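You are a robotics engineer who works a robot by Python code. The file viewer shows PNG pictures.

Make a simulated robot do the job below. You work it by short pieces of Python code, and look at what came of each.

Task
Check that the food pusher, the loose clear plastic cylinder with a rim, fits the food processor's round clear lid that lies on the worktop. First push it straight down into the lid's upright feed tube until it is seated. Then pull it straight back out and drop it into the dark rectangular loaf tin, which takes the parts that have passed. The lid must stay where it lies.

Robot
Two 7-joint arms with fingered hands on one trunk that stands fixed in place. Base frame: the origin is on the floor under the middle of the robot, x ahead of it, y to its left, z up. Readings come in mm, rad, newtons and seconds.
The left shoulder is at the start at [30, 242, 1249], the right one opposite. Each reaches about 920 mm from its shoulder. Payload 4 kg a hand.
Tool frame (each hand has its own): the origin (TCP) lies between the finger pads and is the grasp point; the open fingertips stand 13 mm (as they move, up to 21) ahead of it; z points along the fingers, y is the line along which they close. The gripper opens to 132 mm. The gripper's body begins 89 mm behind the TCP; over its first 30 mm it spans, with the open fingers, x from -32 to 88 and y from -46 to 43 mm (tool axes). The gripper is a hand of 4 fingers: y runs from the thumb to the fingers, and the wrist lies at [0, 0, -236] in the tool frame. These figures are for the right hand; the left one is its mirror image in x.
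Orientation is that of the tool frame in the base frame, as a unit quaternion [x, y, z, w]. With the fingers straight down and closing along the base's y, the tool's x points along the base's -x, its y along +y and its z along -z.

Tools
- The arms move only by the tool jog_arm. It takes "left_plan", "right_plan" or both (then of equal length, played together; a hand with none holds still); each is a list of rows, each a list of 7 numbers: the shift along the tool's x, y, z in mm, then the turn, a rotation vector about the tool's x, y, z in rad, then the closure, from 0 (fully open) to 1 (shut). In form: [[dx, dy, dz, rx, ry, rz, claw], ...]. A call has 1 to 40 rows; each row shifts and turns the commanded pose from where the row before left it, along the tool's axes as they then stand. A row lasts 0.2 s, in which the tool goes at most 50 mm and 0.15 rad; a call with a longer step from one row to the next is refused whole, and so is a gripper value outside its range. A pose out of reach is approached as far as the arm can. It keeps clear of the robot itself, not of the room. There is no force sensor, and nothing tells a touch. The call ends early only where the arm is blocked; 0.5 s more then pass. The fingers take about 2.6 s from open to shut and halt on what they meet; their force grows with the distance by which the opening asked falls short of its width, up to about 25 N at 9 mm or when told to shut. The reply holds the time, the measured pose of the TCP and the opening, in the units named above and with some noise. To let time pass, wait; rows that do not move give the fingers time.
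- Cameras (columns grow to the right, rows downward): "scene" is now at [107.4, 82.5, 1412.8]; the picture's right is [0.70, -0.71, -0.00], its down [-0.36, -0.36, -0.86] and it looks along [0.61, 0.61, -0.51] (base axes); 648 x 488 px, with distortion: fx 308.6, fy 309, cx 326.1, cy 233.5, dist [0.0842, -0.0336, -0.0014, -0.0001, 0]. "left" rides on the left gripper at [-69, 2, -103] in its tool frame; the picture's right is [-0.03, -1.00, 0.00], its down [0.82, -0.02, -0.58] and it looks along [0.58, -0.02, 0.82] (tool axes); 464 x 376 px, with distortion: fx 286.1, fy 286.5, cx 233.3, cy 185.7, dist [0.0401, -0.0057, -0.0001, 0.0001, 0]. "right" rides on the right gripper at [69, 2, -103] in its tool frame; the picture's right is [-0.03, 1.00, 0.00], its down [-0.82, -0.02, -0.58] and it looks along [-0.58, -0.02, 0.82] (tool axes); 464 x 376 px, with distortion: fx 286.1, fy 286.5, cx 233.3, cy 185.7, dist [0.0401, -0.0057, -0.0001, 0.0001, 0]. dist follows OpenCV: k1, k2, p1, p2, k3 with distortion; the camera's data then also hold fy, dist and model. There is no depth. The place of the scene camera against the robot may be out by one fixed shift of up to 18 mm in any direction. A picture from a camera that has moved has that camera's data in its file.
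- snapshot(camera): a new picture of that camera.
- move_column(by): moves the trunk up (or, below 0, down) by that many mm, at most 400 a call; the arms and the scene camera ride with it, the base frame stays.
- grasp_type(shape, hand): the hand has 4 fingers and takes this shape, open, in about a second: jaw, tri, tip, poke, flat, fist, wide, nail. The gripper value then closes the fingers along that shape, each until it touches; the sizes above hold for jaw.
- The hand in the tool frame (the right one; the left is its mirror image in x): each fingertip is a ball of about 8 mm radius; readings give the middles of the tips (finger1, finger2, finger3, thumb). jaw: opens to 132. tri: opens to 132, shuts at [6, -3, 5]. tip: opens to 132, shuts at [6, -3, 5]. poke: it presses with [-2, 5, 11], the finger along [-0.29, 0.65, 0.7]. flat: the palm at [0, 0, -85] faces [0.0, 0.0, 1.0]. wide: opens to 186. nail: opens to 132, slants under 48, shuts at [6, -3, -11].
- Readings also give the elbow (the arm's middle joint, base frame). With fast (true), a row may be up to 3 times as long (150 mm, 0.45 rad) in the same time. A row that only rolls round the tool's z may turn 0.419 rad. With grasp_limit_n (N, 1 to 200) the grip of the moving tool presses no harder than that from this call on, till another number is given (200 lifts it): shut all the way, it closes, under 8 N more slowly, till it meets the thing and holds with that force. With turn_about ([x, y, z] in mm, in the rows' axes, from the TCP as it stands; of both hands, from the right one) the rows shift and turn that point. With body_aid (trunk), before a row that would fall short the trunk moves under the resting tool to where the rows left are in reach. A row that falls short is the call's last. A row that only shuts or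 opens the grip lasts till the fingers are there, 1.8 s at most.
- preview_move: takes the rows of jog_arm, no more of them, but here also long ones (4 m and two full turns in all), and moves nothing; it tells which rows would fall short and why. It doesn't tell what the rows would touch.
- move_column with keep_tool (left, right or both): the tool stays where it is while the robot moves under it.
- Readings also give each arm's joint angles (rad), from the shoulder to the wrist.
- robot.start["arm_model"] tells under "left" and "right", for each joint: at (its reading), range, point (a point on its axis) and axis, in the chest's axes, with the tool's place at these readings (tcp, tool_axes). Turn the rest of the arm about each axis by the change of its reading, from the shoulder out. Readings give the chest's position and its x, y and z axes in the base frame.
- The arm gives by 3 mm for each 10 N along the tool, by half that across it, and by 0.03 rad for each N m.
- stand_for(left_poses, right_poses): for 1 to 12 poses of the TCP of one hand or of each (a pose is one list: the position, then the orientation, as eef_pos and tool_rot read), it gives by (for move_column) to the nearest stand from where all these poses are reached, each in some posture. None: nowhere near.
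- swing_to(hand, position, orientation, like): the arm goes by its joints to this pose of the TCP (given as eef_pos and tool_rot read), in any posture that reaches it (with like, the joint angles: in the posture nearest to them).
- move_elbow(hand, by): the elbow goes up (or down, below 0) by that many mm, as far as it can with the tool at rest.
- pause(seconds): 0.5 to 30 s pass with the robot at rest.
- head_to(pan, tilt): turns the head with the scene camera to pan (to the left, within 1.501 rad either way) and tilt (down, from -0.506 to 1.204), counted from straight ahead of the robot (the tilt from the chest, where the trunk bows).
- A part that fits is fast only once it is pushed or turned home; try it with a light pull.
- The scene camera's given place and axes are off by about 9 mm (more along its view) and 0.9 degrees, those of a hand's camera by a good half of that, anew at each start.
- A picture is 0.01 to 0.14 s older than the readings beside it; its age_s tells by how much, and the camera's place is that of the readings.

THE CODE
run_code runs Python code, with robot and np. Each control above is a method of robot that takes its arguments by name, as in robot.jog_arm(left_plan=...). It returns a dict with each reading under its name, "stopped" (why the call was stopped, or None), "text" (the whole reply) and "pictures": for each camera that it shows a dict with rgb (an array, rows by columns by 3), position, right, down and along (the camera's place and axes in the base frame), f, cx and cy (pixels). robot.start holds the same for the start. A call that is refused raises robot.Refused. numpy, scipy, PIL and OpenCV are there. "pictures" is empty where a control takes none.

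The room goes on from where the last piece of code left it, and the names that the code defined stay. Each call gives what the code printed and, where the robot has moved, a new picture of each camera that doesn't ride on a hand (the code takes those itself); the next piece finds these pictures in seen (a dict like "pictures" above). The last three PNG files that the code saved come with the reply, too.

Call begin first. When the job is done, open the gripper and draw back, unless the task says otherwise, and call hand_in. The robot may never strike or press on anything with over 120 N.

Request:
begin()

```text
The code runs in /workdir/runs/start0.
clock: 0.0
left_eef_pos: [410.0, 506.3, 1229.1]
left_tool_rot: [0.001, 1.0, -0.001, 0.0]
left_width: 132.1
left_shape: jaw
left_fingertips: [[-18.3, 74.0, 4.7], [18.4, 74.7, 4.6], [18.0, -74.4, 5.5], [-17.9, -73.4, 5.5]]
left_joint angles: [2.323, 1.311, -1.81, 1.632, -1.354, 2.011, -1.223]
left_elbow: [123.9, 575.4, 1322.1]
right_eef_pos: [468.8, 52.2, 1183.5]
right_tool_rot: [-0.001, 1.0, 0.0, -0.001]
right_width: 131.9
right_shape: jaw
right_fingertips: [[17.9, 73.7, 4.8], [-17.5, 74.4, 4.7], [-17.9, -74.4, 4.7], [18.1, -74.1, 5.1]]
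right_joint angles: [1.923, 0.119, -1.489, 1.422, -1.274, 1.73, 2.913]
right_elbow: [364.6, -255.2, 1360.8]
trunk travel left (down, up): [-475.0, 280.0]
chest position: [11.7, -1.1, 1248.2]
chest axes: [[0.9993, 0.0004, -0.0375], [-0.0004, 1.0, -0.0001], [0.0375, 0.0001, 0.9993]]
head pan, tilt: [0.782, 0.531]
at 0 s; pictures: scene
```

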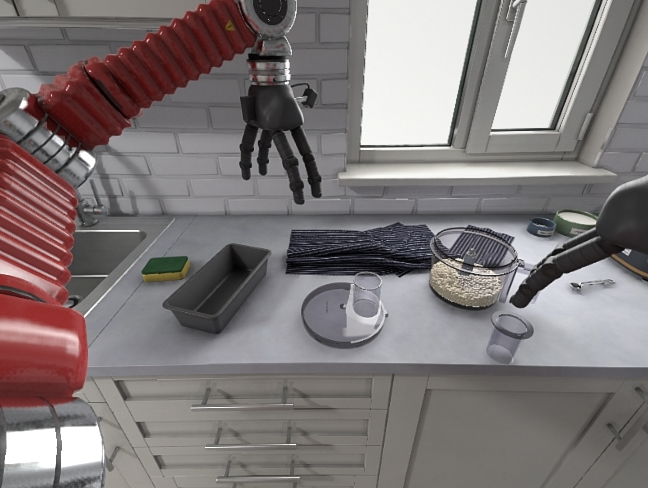

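```python
import pprint, cv2
from PIL import Image
s=robot.start
for k,v in s.items():
    if k!='pictures':
        print(k, v)
for c,p in s['pictures'].items():
    print(c,{k:v for k,v in p.items() if k!='rgb'})
def save(p,name,scale=2,crop=None):
    im=p['rgb'] if isinstance(p,dict) else p
    if crop: im=im[crop[1]:crop[3],crop[0]:crop[2]]
    im=cv2.resize(np.ascontiguousarray(im),None,fx=scale,fy=scale,interpolation=cv2.INTER_CUBIC)
    Image.fromarray(im).save(name)
P0=s['pictures']['scene']
save(P0,'a.png',4,(280,200,600,400))
L=robot.snapshot(camera='left'); R=robot.snapshot(camera='right')
print(L.keys())
save(L['pictures']['left'],'l.png');save(R['pictures']['right'],'r.png')
print({k:v for k,v in R['pictures']['right'].items() if k!='rgb'})
```

```text
stopped None
text clock: 0.0
left_eef_pos: [410.0, 506.3, 1229.1]
left_tool_rot: [0.001, 1.0, -0.001, 0.0]
left_width: 132.1
left_shape: jaw
left_fingertips: [[-18.3, 74.0, 4.7], [18.4, 74.7, 4.6], [18.0, -74.4, 5.5], [-17.9, -73.4, 5.5]]
left_joint angles: [2.323, 1.311, -1.81, 1.632, -1.354, 2.011, -1.223]
left_elbow: [123.9, 575.4, 1322.1]
right_eef_pos: [468.8, 52.2, 1183.5]
right_tool_rot: [-0.001, 1.0, 0.0, -0.001]
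right_width: 131.9
right_shape: jaw
right_fingertips: [[17.9, 73.7, 4.8], [-17.5, 74.4, 4.7], [-17.9, -74.4, 4.7], [18.1, -74.1, 5.1]]
right_joint angles: [1.923, 0.119, -1.489, 1.422, -1.274, 1.73, 2.913]
right_elbow: [364.6, -255.2, 1360.8]
trunk travel left (down, up): [-475.0, 280.0]
chest position: [11.7, -1.1, 1248.2]
chest axes: [[0.9993, 0.0004, -0.0375], [-0.0004, 1.0, -0.0001], [0.0375, 0.0001, 0.9993]]
head pan, tilt: [0.782, 0.531]
clock 0.0
left_eef_pos [410.0, 506.3, 1229.1]
left_tool_rot [0.001, 1.0, -0.001, 0.0]
left_width 132.1
left_shape jaw
left_fingertips [[-18.3, 74.0, 4.7], [18.4, 74.7, 4.6], [18.0, -74.4, 5.5], [-17.9, -73.4, 5.5]]
left_joint angles [2.323, 1.311, -1.81, 1.632, -1.354, 2.011, -1.223]
left_elbow [123.9, 575.4, 1322.1]
right_eef_pos [468.8, 52.2, 1183.5]
right_tool_rot [-0.001, 1.0, 0.0, -0.001]
right_width 131.9
right_shape jaw
right_fingertips [[17.9, 73.7, 4.8], [-17.5, 74.4, 4.7], [-17.9, -74.4, 4.7], [18.1, -74.1, 5.1]]
right_joint angles [1.923, 0.119, -1.489, 1.422, -1.274, 1.73, 2.913]
right_elbow [364.6, -255.2, 1360.8]
trunk travel left (down, up) [-475.0, 280.0]
chest position [11.7, -1.1, 1248.2]
chest axes [[0.9993, 0.0004, -0.0375], [-0.0004, 1.0, -0.0001], [0.0375, 0.0001, 0.9993]]
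head pan, tilt [0.782, 0.531]
arm_model {'left': {'at': [2.32356, 1.31127, -1.81078, 1.63153, -1.35385, 2.01079, -1.22348], 'range': [[-1.15192, 2.96706], [-0.40143, 2.56563], [-2.56563, 2.56563], [0.03491, 2.51327], [-2.86234, 2.86234], [-2.00713, 2.00713], [-3.00197, 3.00197]], 'point': [[19.0, 170.3, 1.5], [19.0, 242.3, 1.5], [38.8, 344.8, 20.1], [111.2, 576.4, 78.1], [205.7, 573.5, 132.2], [390.9, 505.3, 233.7], [393.0, 505.3, 178.8]], 'axis': [[0.0, -1.0, -0.0001], [-0.6843, -0.0001, 0.7292], [-0.1871, -0.9665, -0.1756], [0.4972, 0.061, -0.8655], [-0.8343, 0.3075, -0.4576], [0.3397, 0.9405, 0.0127], [-0.0375, 0.0, 0.9993]], 'slides': [False, False, False, False, False, False, False], 'tcp': [399.8, 505.3, -2.5], 'tool_axes': [[-0.9993, -0.0005, -0.0375], [-0.0005, 1.0, 0.0], [0.0375, 0.0, -0.9993]]}, 'right': {'at': [1.92318, 0.11781, -1.48964, 1.42314, -1.27426, 1.72892, 2.91208], 'range': [[-1.15192, 2.96706], [-0.40143, 2.56563], [-2.56563, 2.56563], [0.03491, 2.51327], [-2.86234, 2.86234], [-2.00713, 2.00713], [-3.00197, 3.00197]], 'point': [[19.0, -170.5, 1.5], [19.0, -242.5, 1.5], [117.8, -254.9, 37.9], [351.0, -253.5, 126.5], [401.8, -161.1, 153.8], [450.2, 52.3, 190.7], [452.2, 52.3, 135.7]], 'axis': [[0.0, -1.0, -0.0001], [0.346, 0.0001, -0.9383], [0.9317, -0.1176, 0.3435], [-0.3538, -0.0807, 0.9319], [0.218, 0.9617, 0.166], [-0.9733, 0.2269, -0.0363], [0.0373, 0.0002, -0.9993]], 'slides': [False, False, False, False, False, False, False], 'tcp': [459.0, 52.4, -45.5], 'tool_axes': [[-0.9993, -0.0006, -0.0373], [-0.0006, 1.0, 0.0002], [0.0373, 0.0002, -0.9993]]}}
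scene {'position': array([ 107.4,   82.5, 1412.8]), 'right': array([ 7.047e-01, -7.095e-01, -5.000e-04]), 'down': array([-0.3601, -0.357 , -0.8619]), 'along': array([ 0.6113,  0.6076, -0.5071]), 'f': 308.6, 'cx': 326.1, 'cy': 233.5, 'fy': 309.0, 'dist': array([ 0.0842, -0.0336, -0.0014, -0.0001,  0.    ]), 'model': 'radial', 'age_s': 0.092}
right {'position': array([ 398.6,   54.3, 1287.2]), 'right': array([ 2.330e-02,  9.997e-01, -5.000e-04]), 'down': array([ 0.8157, -0.0187,  0.5781]), 'along': array([ 0.5779, -0.0139, -0.816 ]), 'f': 286.1, 'cx': 233.3, 'cy': 185.7, 'fy': 286.5, 'dist': array([ 0.0401, -0.0057, -0.0001,  0.0001,  0.    ]), 'model': 'radial', 'age_s': 0.103}
left {'position': array([ 479.9,  507.1, 1331. ]), 'right': array([ 0.0247, -0.9997, -0.0014]), 'down': array([-0.8147, -0.0209,  0.5795]), 'along': array([-0.5793, -0.0131, -0.815 ]), 'f': 286.1, 'cx': 233.3, 'cy': 185.7, 'fy': 286.5, 'dist': array([ 0.0401, -0.0057, -0.0001,  0.0001,  0.    ]), 'model': 'radial', 'age_s': 0.108}
dict_keys(['stopped', 'text', 'taken', 'pictures'])
{'position': array([ 398.6,   54.3, 1287.2]), 'right': array([ 2.330e-02,  9.997e-01, -5.000e-04]), 'down': array([ 0.8157, -0.0187,  0.5781]), 'along': array([ 0.5779, -0.0139, -0.816 ]), 'f': 286.1, 'cx': 233.3, 'cy': 185.7, 'fy': 286.5, 'dist': array([ 0.0401, -0.0057, -0.0001,  0.0001,  0.    ]), 'model': 'radial', 'age_s': 0.103}
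at 0 s; pictures: a.png, l.png, r.png
```

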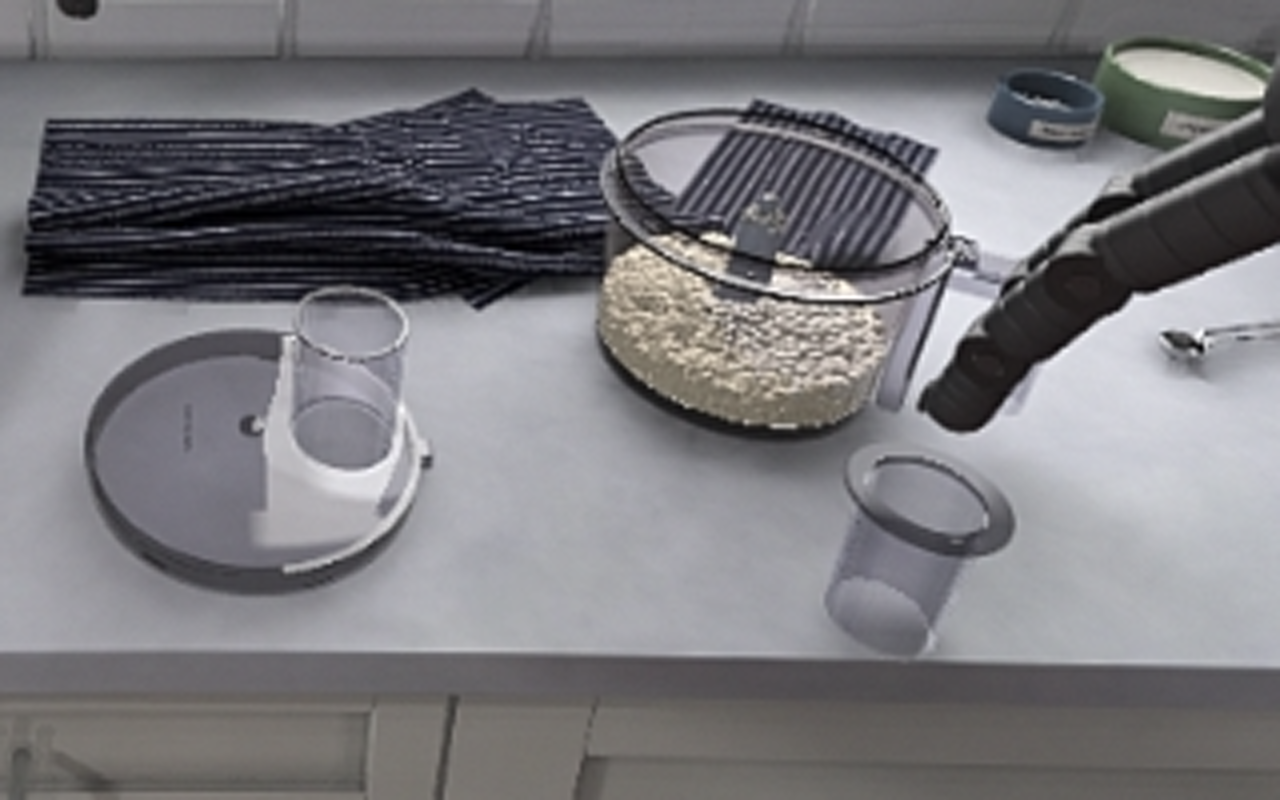

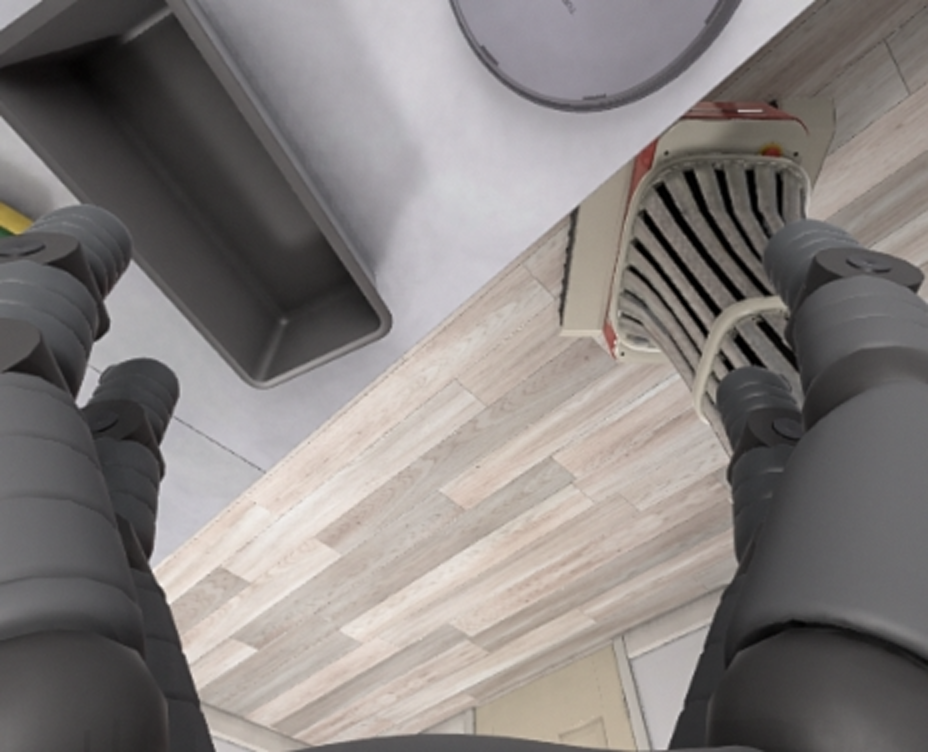

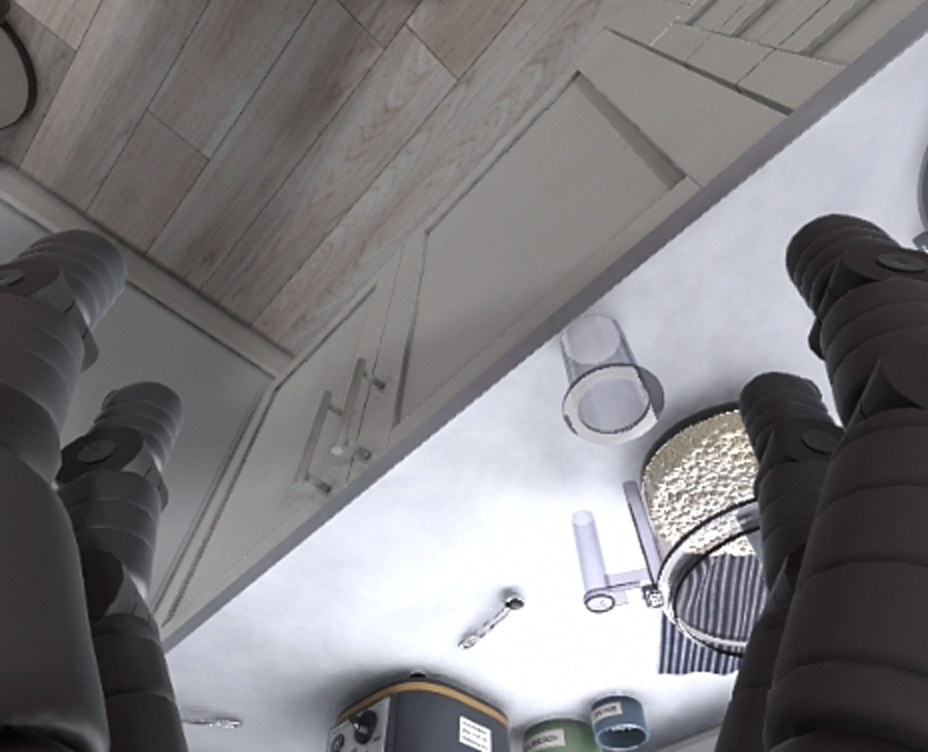

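```python
from scipy.spatial.transform import Rotation as Rot
from scipy.optimize import least_squares
np.set_printoptions(precision=3,suppress=True,linewidth=150)
def K(p): return np.array([[p['f'],0,p['cx']],[0,p['fy'],p['cy']],[0,0,1]])
def Rc(p): return np.array([p['right'],p['down'],p['along']]).T
def ray(p,u,v):
    n=cv2.undistortPoints(np.array([[[u,v]]],float),K(p),np.array(p['dist']))[0,0]
    d=Rc(p)@np.array([n[0],n[1],1]); return np.array(p['position']),d/np.linalg.norm(d)
def proj(p,X):
    X=np.atleast_2d(np.array(X,float)); c=(X-p['position'])@Rc(p)
    return cv2.projectPoints(c,np.zeros(3),np.zeros(3),K(p),np.array(p['dist']))[0][:,0]
def onz(p,u,v,z):
    o,d=ray(p,u,v); return o+d*(z-o[2])/d[2]
def tri(obs):
    A=np.zeros((3,3));b=np.zeros(3);rs=[ray(*o) for o in obs]
    for o,d in rs:
        M=np.eye(3)-np.outer(d,d);A+=M;b+=M@o
    X=np.linalg.solve(A,b)
    return X,[np.linalg.norm(np.cross(X-o,d)) for o,d in rs]
PL0=L['pictures']['left'];PR0=R['pictures']['right']
def up(x,y,s,x0=0,y0=0): return ((x+.5)/s-.5+x0,(y+.5)/s-.5+y0)
print('pusher top',tri([(P0,*up(930,499,4,280,200)),(PR0,*up(613,403,2))]))
print('pusher bot',tri([(P0,*up(882,615,4,280,200)),(PR0,*up(591,340,2))]))
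print('spoon',tri([(P0,*up(1183,345,4,280,200)),(PR0,*up(513,600,2))]))
print('tin corner',tri([(P0,218,318),(PL0,*up(389,325,2))]))
print('tin corner',tri([(P0,163,305),(PL0,*up(258,388,2))]))
for z in (850,880,900):
    print(z,'lid',onz(P0,*up(255,465,4,280,200),z),'tube top',onz(P0,*up(351,323,4,280,200),z+100))
save(P0,'a.png',4,(130,200,420,400))
```

```text
pusher top (array([632.245, 138.787, 988.581]), [np.float64(6.973813508974595), np.float64(6.9738135089745406)])
pusher bot (array([637.331, 139.675, 904.96 ]), [np.float64(6.416849710814647), np.float64(6.416849710814697)])
spoon (array([938.549,  85.017, 929.106]), [np.float64(7.118742342800575), np.float64(7.118742342800523)])
tin corner (array([267.949, 553.457, 962.853]), [np.float64(9.637660918772417), np.float64(9.637660918772458)])
tin corner (array([209.629, 659.385, 967.918]), [np.float64(7.807383350967807), np.float64(7.807383350967756)])
850 lid [531.928 444.583 850.   ] tube top [579.788 415.642 950.   ]
880 lid [509.299 425.282 880.   ] tube top [549.166 394.047 980.   ]
900 lid [494.213 412.415 900.   ] tube top [ 528.752  379.65  1000.   ]
at 0 s; pictures: a.png
```

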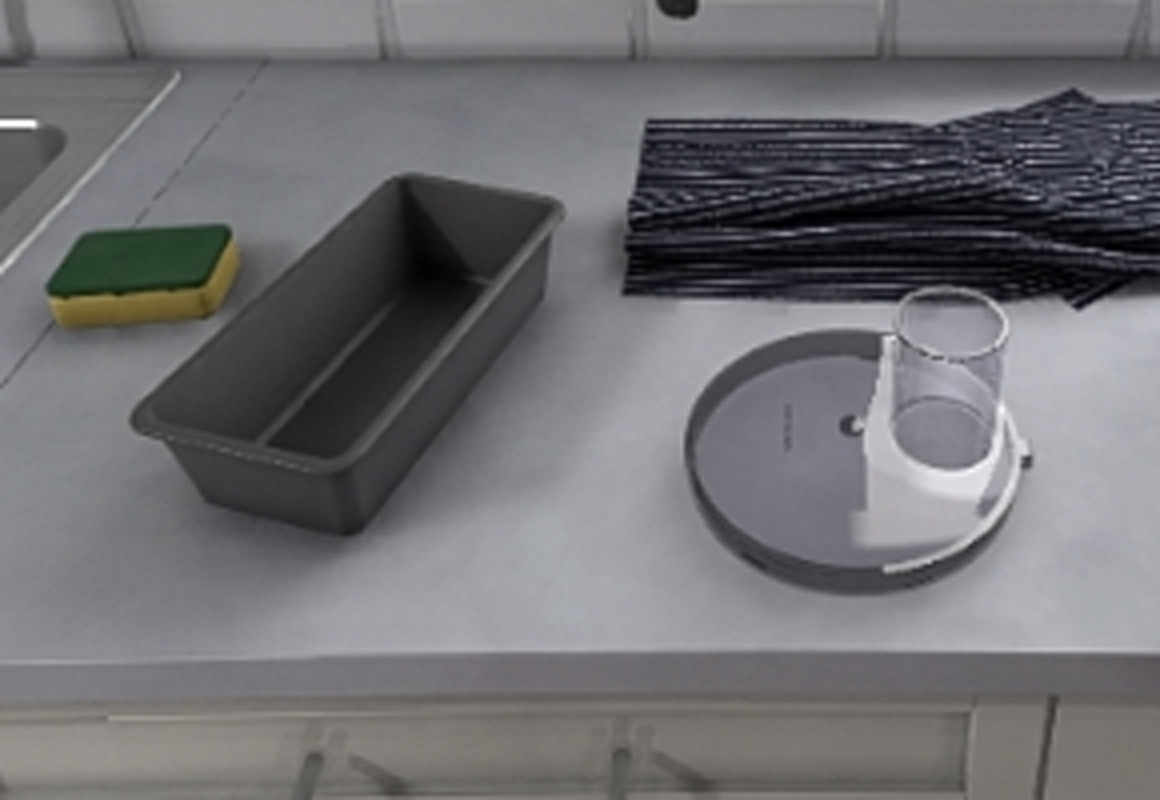

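```python
ST=dict(robot.start)
GR={'left':0.0,'right':0.0}
def upd(r):
    for k,v in r.items():
        if k not in('pictures',): ST[k]=v
    if r.get('stopped'): print('STOPPED',r['stopped'])
    return r
def pose(h): return np.array(ST[h+'_eef_pos'],float),Rot.from_quat(ST[h+'_tool_rot'])
def rows_to(p0,R0,p1,R1,g,step=30,rstep=0.1,n=None):
    rv=(R0.inv()*R1).as_rotvec(); d=np.array(p1,float)-p0
    if n is None: n=max(1,int(np.ceil(max(np.linalg.norm(d)/step,np.linalg.norm(rv)/rstep))))
    rows=[]
    for i in range(n):
        Ri=R0*Rot.from_rotvec(rv*i/n)
        rows.append([float(x) for x in list(Ri.inv().apply(d/n))+list(rv/n)+[g]])
    return rows
def show(h):
    p,Rr=pose(h); print(h,p,'x',Rr.apply([1,0,0]),'z',Rr.apply([0,0,1]),'w',ST[h+'_width'],'q',ST[h+'_joint angles'],'el',ST[h+'_elbow'])
def goto(h,p1,R1=None,step=30,rstep=0.1,prev=False,quiet=False,**kw):
    p0,R0=pose(h)
    if R1 is None: R1=R0
    rows=rows_to(p0,R0,p1,R1,GR[h],step,rstep)
    if prev:
        r=robot.preview_move(**{h+'_plan':rows[:40]}); print(r['text']); return r
    for i in range(0,len(rows),40):
        r=upd(robot.jog_arm(**{h+'_plan':rows[i:i+40]},**kw))
        if r.get('stopped'): break
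    p,Rr=pose(h)
    if not quiet: show(h); print('   err',p-p1,(R1.inv()*Rr).as_rotvec())
    return r
def down(yaw): # tool z down; tool x pointing at base heading yaw (deg)
    a=np.radians(yaw); x=np.array([np.cos(a),np.sin(a),0]); z=np.array([0,0,-1.]); return Rot.from_matrix(np.array([x,np.cross(z,x),z]).T)
def frame(z,xh):
    z=np.array(z,float);z/=np.linalg.norm(z);x=np.array(xh,float);x-=z*(x@z);x/=np.linalg.norm(x);return Rot.from_matrix(np.array([x,np.cross(z,x),z]).T)
SH={'left':[],'right':[],'scene':[]}
def snap(c):
    r=robot.snapshot(camera=c); p=r['pictures'][c]
    if c!='scene': p['tp'],p['tR']=pose(c)
    SH[c].append(p); return p
print(L['text'],L['taken'])
for yaw in (180,135,90,225,270):
    print(yaw); goto('left',[520,375,1150],down(yaw),prev=True)
```

```text
taken 
180
every row is in reach
left fingertips at the last pose, as now bent (base frame): [[538.0, 449.0, 1146.0], [502.0, 449.0, 1146.0], [502.0, 301.0, 1146.0], [538.0, 301.0, 1146.0]]
135
every row is in reach
left fingertips at the last pose, as now bent (base frame): [[585.0, 414.0, 1146.0], [560.0, 440.0, 1146.0], [455.0, 335.0, 1146.0], [481.0, 309.0, 1146.0]]
90
every row is in reach
left fingertips at the last pose, as now bent (base frame): [[594.0, 357.0, 1146.0], [594.0, 393.0, 1146.0], [446.0, 392.0, 1146.0], [446.0, 356.0, 1146.0]]
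225
every row is in reach
left fingertips at the last pose, as now bent (base frame): [[480.0, 439.0, 1146.0], [455.0, 414.0, 1146.0], [560.0, 310.0, 1146.0], [585.0, 335.0, 1146.0]]
270
every row is in reach
left fingertips at the last pose, as now bent (base frame): [[446.0, 392.0, 1145.0], [446.0, 356.0, 1145.0], [594.0, 357.0, 1145.0], [594.0, 393.0, 1145.0]]
at 0 s; pictures: scene
```

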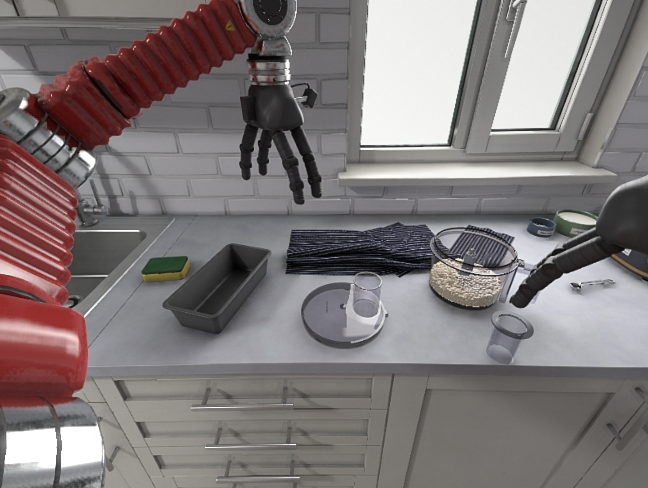

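```python
SH['scene'].append(P0)
r=upd(robot.head_to(pan=1.05,tilt=0.1)); Pa=snap('scene'); save(Pa,'a.png',1.5)
r=upd(robot.head_to(pan=0.2,tilt=0.5)); Pb=snap('scene'); save(Pb,'b.png',1.5)
r=upd(robot.head_to(pan=0.55,tilt=0.7)); print(r['text'])
```

```text
clock: 4.1
left_eef_pos: [409.8, 506.3, 1228.7]
left_tool_rot: [0.001, 1.0, -0.001, -0.001]
left_width: 132.1
left_shape: jaw
left_fingertips: [[-18.3, 74.0, 4.7], [18.4, 74.7, 4.6], [18.0, -74.4, 5.5], [-17.9, -73.4, 5.5]]
left_joint angles: [2.323, 1.312, -1.81, 1.632, -1.354, 2.011, -1.223]
left_elbow: [123.9, 575.4, 1322.1]
right_eef_pos: [467.5, 51.7, 1182.7]
right_tool_rot: [0.0, 1.0, 0.0, -0.001]
right_width: 131.9
right_shape: jaw
right_fingertips: [[17.9, 73.7, 4.8], [-17.5, 74.4, 4.7], [-17.9, -74.4, 4.7], [18.1, -74.1, 5.1]]
right_joint angles: [1.922, 0.119, -1.491, 1.426, -1.274, 1.728, 2.913]
right_elbow: [364.6, -255.2, 1360.8]
trunk travel left (down, up): [-475.0, 280.0]
chest position: [11.7, -1.1, 1248.2]
chest axes: [[0.9993, 0.0002, -0.0375], [-0.0002, 1.0, -0.0001], [0.0375, 0.0001, 0.9993]]
head pan, tilt: [0.55, 0.702]
at 4 s; pictures: scene, a.png, b.png
```

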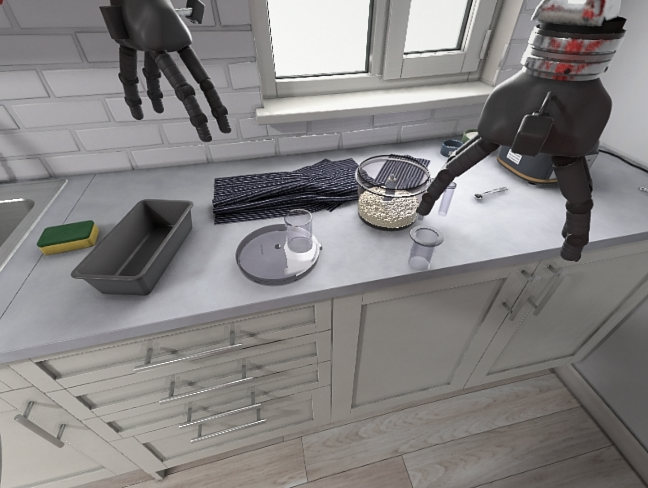

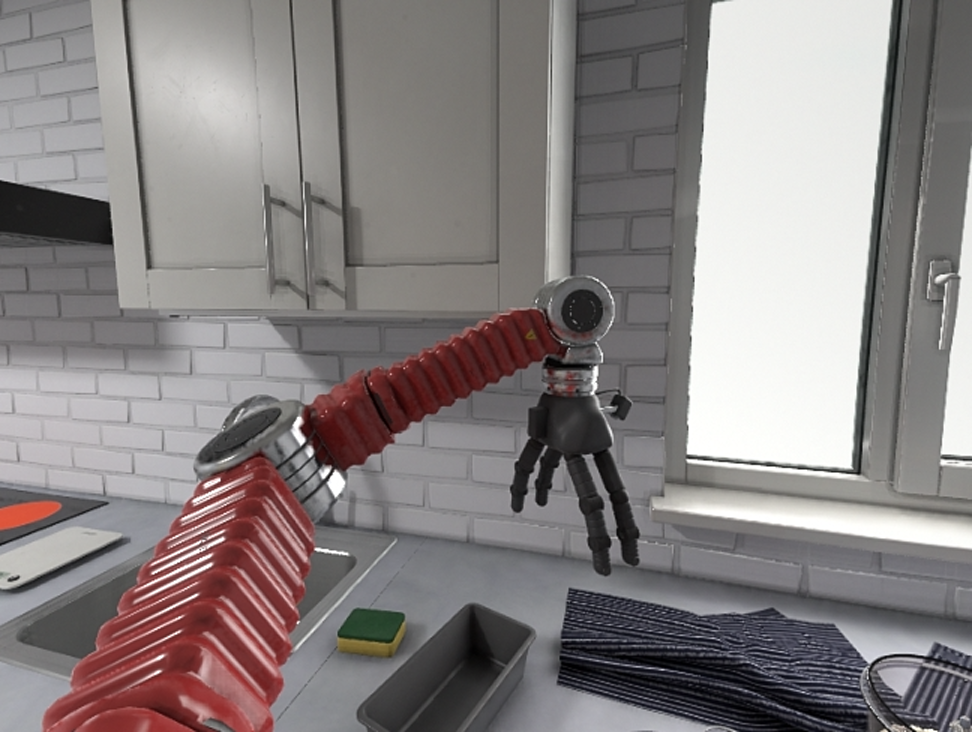

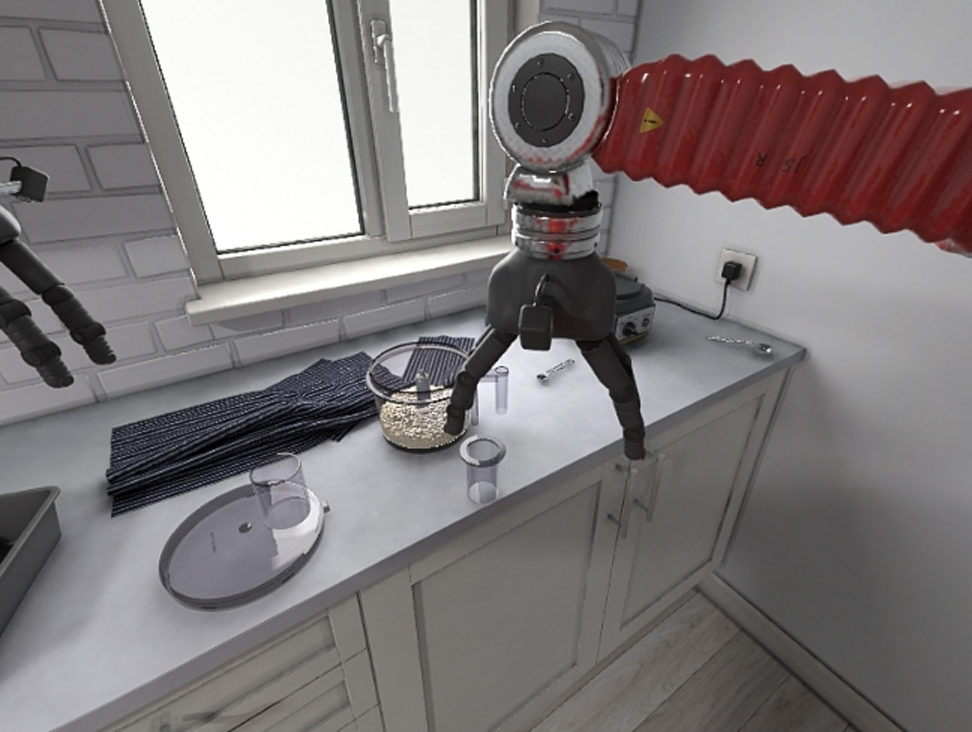

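```python
T=np.array([520,375,1005.])
def view(h,T,Rr,t=270,off=(0,0)):
    sg=-1 if h=='left' else 1
    c=np.array([sg*69,2,-103.])+t*np.array([-sg*.58,-.02,.82])+np.array([off[0],off[1],0])
    return np.array(T)-Rr.apply(c)
ims=[]
for yaw in (180,225,270):
    Rr=down(yaw); goto('left',view('left',T,Rr),Rr)
    upd(robot.pause(seconds=0.5)); p=snap('left'); save(p,f'v{yaw}.png',2)
```

```text
left [ 610.7  379.9 1123.8] x [-1.     0.     0.002] z [-0.002 -0.002 -1.   ] w 132.1 q [1.955, 0.756, -1.852, 1.134, -1.328, 1.641, -1.218] el [292.5, 465.0, 1335.7]
   err [3.1 1.5 0.4] [ 0.002  0.002 -0.   ]
left [ 578.3  438.4 1121.3] x [-0.702 -0.712 -0.001] z [-0.001  0.002 -1.   ] w 132.1 q [2.0, 0.906, -1.904, 1.232, -1.342, 1.634, -0.485] el [253.1, 503.0, 1331.5]
   err [-1.238 -0.947 -2.1  ] [-0.002 -0.001 -0.007]
left [ 515.5  462.3 1124.3] x [ 0.003 -1.    -0.003] z [ 0.006  0.003 -1.   ] w 132.1 q [2.11, 1.1, -1.962, 1.485, -1.361, 1.648, 0.353] el [197.6, 545.5, 1329.6]
   err [-1.1 -0.3  0.9] [ 0.006 -0.003 -0.003]
at 13 s; pictures: scene, v180.png, v225.png, v270.png
```

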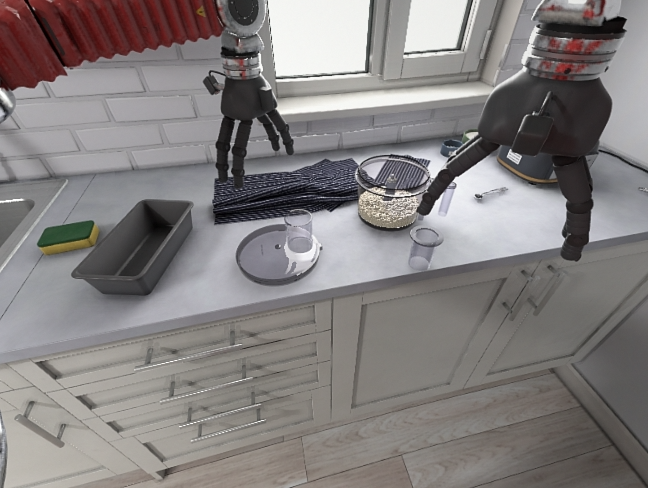

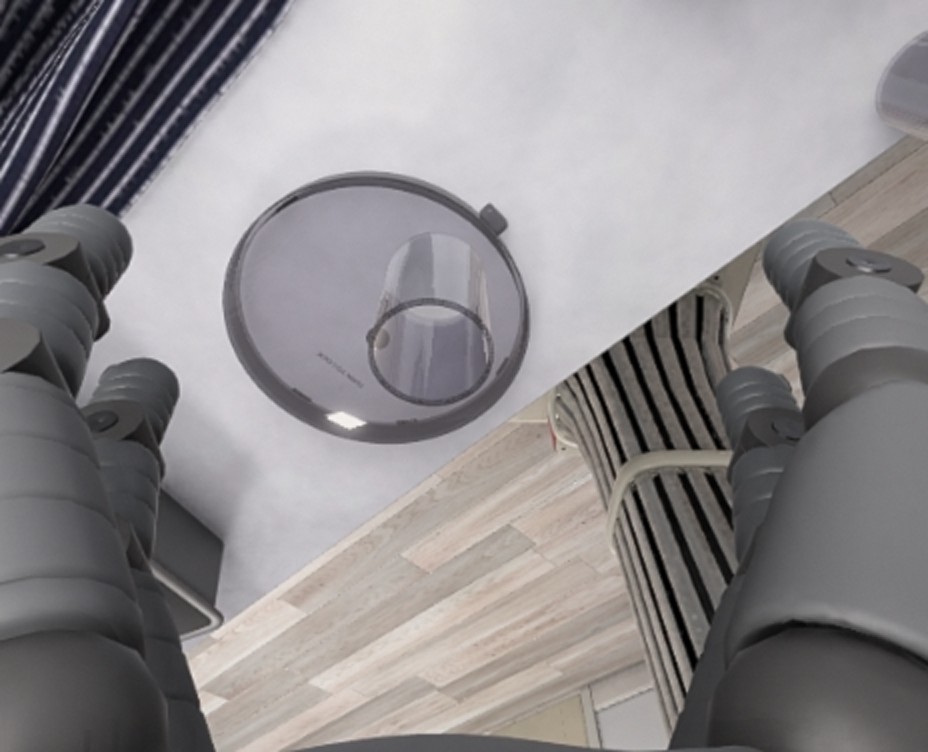

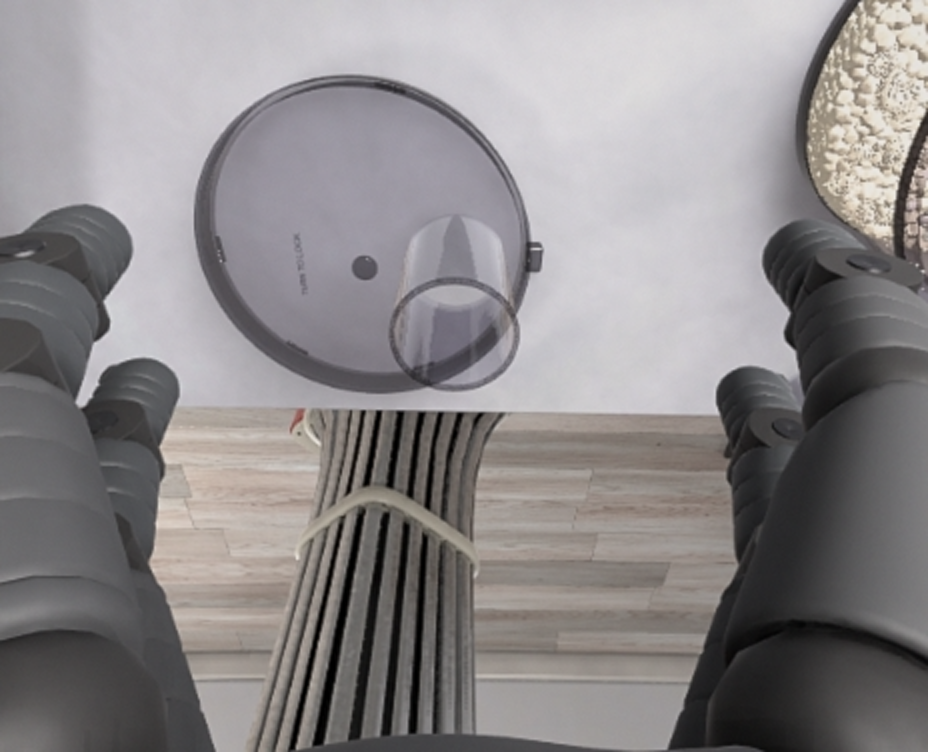

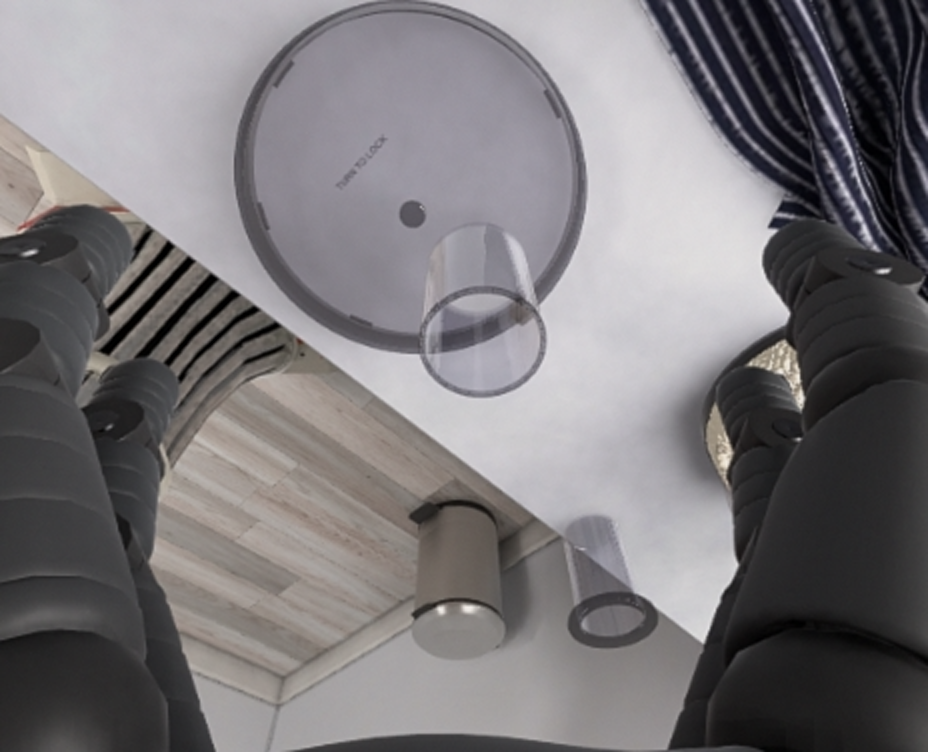

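```python
print(tri([(SH['left'][0],*up(431,351,2)),(SH['left'][1],*up(454,334,2)),(SH['left'][2],*up(482,342,2))]))
print(tri([(SH['left'][1],*up(365,267,2)),(SH['left'][2],*up(412,214,2))]))
T=np.array([528,382,1000.])
for yaw,t in ((315,270),(360,270),(360,210)):
    Rr=down(yaw); goto('left',view('left',T,Rr,t),Rr)
    upd(robot.pause(seconds=0.5)); p=snap('left'); save(p,f'v{yaw}_{t}.png',2)
```

```text
(array([ 527.679,  392.417, 1001.849]), [np.float64(3.79219126186229), np.float64(0.4687141093124942), np.float64(3.3994343649384695)])
(array([489.672, 425.621, 931.83 ]), [np.float64(1.7273208206403712), np.float64(1.727320820640191)])
left [ 463.4  442.2 1118.8] x [ 0.708 -0.706 -0.002] z [-0.002  0.001 -1.   ] w 132.1 q [2.192, 1.216, -2.0, 1.728, -1.36, 1.665, 1.267] el [160.6, 564.6, 1320.0]
   err [-0.253  0.662  0.4  ] [-0.001 -0.002 -0.001]
left [ 439.5  379.  1118.8] x [1.    0.    0.006] z [ 0.006 -0.004 -1.   ] w 132.1 q [2.206, 1.194, -1.995, 1.915, -1.326, 1.623, 2.255] el [165.3, 558.9, 1330.6]
   err [-0.9  0.4  0.4] [-0.004  0.006 -0.   ]
left [ 475.   378.6 1068.2] x [ 1.    -0.002 -0.   ] z [ 0.     0.002 -1.   ] w 132.1 q [2.131, 1.114, -2.073, 1.815, -1.363, 1.494, 2.206] el [190.9, 547.0, 1325.0]
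   err [-0.2 -1.2 -1. ] [ 0.002 -0.     0.002]
at 20 s; pictures: scene, v315_270.png, v360_270.png, v360_210.png
```

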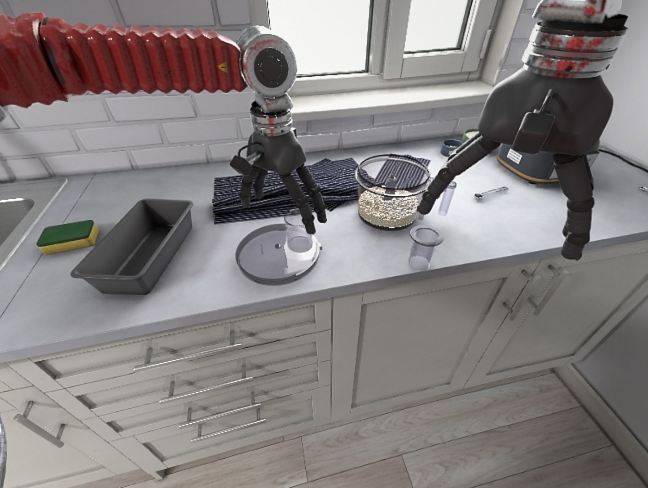

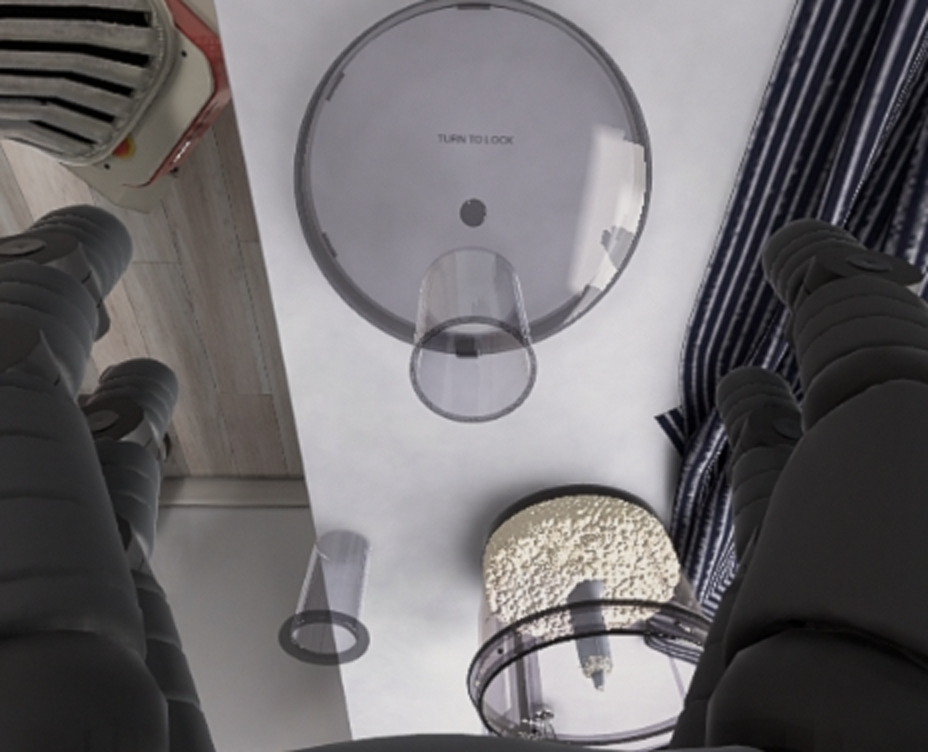

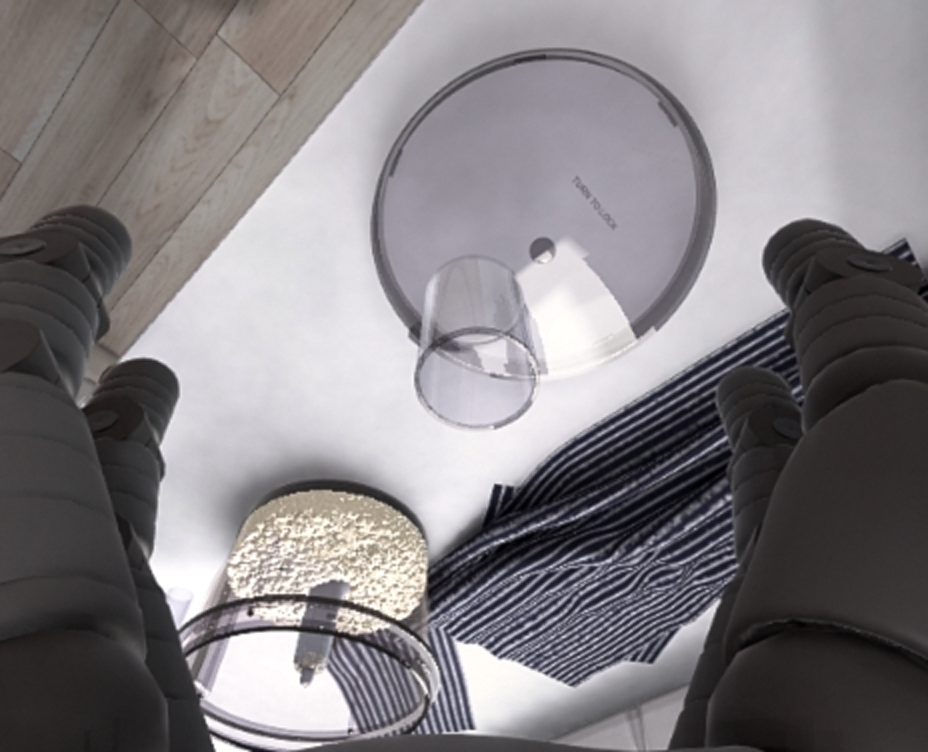

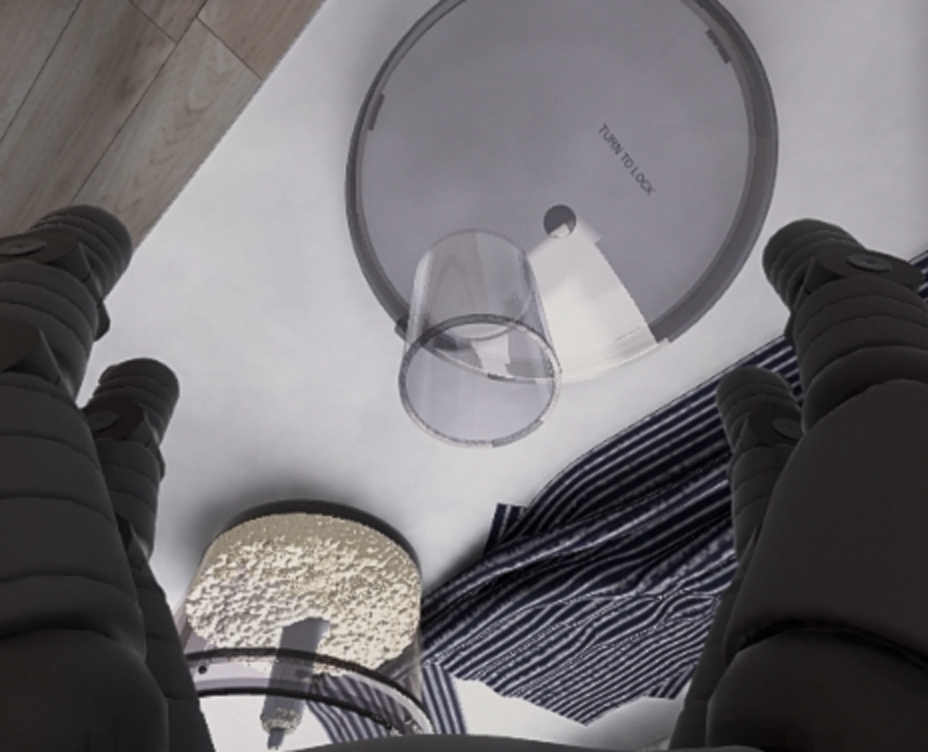

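```python
goto('right',[430,-170,1150],down(225))
p=snap('right')
goto('left',[475,378,1130],down(360))
PU=np.array([640,148,990.])
goto('left',view('left',PU,down(300),250),down(300))
for yaw,t in ((300,250),(255,230),(210,230)):
    Rr=down(yaw); goto('left',view('left',PU,Rr,t),Rr)
    upd(robot.pause(seconds=0.5)); p=snap('left'); save(p,f'v{yaw}_{t}.png',2)
```

```text
right [ 429.8 -171.8 1148.3] x [-0.71  -0.704  0.001] z [ 0.001 -0.002 -1.   ] w 131.9 q [1.868, 0.759, -1.473, 1.965, -1.29, 1.752, 2.028] el [295.7, -462.0, 1319.4]
   err [-0.2 -1.8 -1.7] [0.002 0.001 0.004]
left [ 473.2  378.4 1129.3] x [ 1.    -0.002 -0.   ] z [ 0.     0.002 -1.   ] w 132.1 q [2.231, 1.091, -2.037, 1.77, -1.286, 1.613, 2.189] el [190.3, 543.9, 1345.9]
   err [-1.8  0.4 -0.7] [ 0.002 -0.     0.002]
left [ 603.2  211.9 1091.9] x [ 0.504 -0.864  0.003] z [-0.003 -0.005 -1.   ] w 132.1 q [1.932, 0.543, -1.895, 1.297, -1.258, 1.504, 1.225] el [333.7, 401.1, 1344.9]
   err [ 3.798 -0.418 -0.1  ] [-0.005  0.003 -0.004]
left [ 598.7  212.7 1093. ] x [ 0.502 -0.865  0.002] z [ 0.004 -0.    -1.   ] w 132.1 q [1.941, 0.555, -1.897, 1.325, -1.265, 1.501, 1.241] el [331.9, 402.2, 1346.4]
   err [-0.702  0.382  1.   ] [ 0.004  0.002 -0.003]
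left [ 654.9  211.7 1076.3] x [-0.268 -0.964 -0.002] z [-0.005  0.004 -1.   ] w 132.1 q [1.824, 0.407, -1.826, 0.979, -1.314, 1.552, 0.274] el [358.5, 355.8, 1314.8]
   err [0.743 0.821 0.7  ] [-0.006 -0.002  0.009]
left [ 695.   182.8 1074.1] x [-0.866 -0.5   -0.001] z [ 0.002 -0.001 -1.   ] w 132.1 q [1.759, 0.194, -1.77, 0.602, -1.349, 1.595, -0.649] el [376.5, 281.5, 1297.4]
   err [ 0.528  0.348 -1.5  ] [ 0.002 -0.001 -0.   ]
at 32 s; pictures: scene, v300_250.png, v255_230.png, v210_230.png
```

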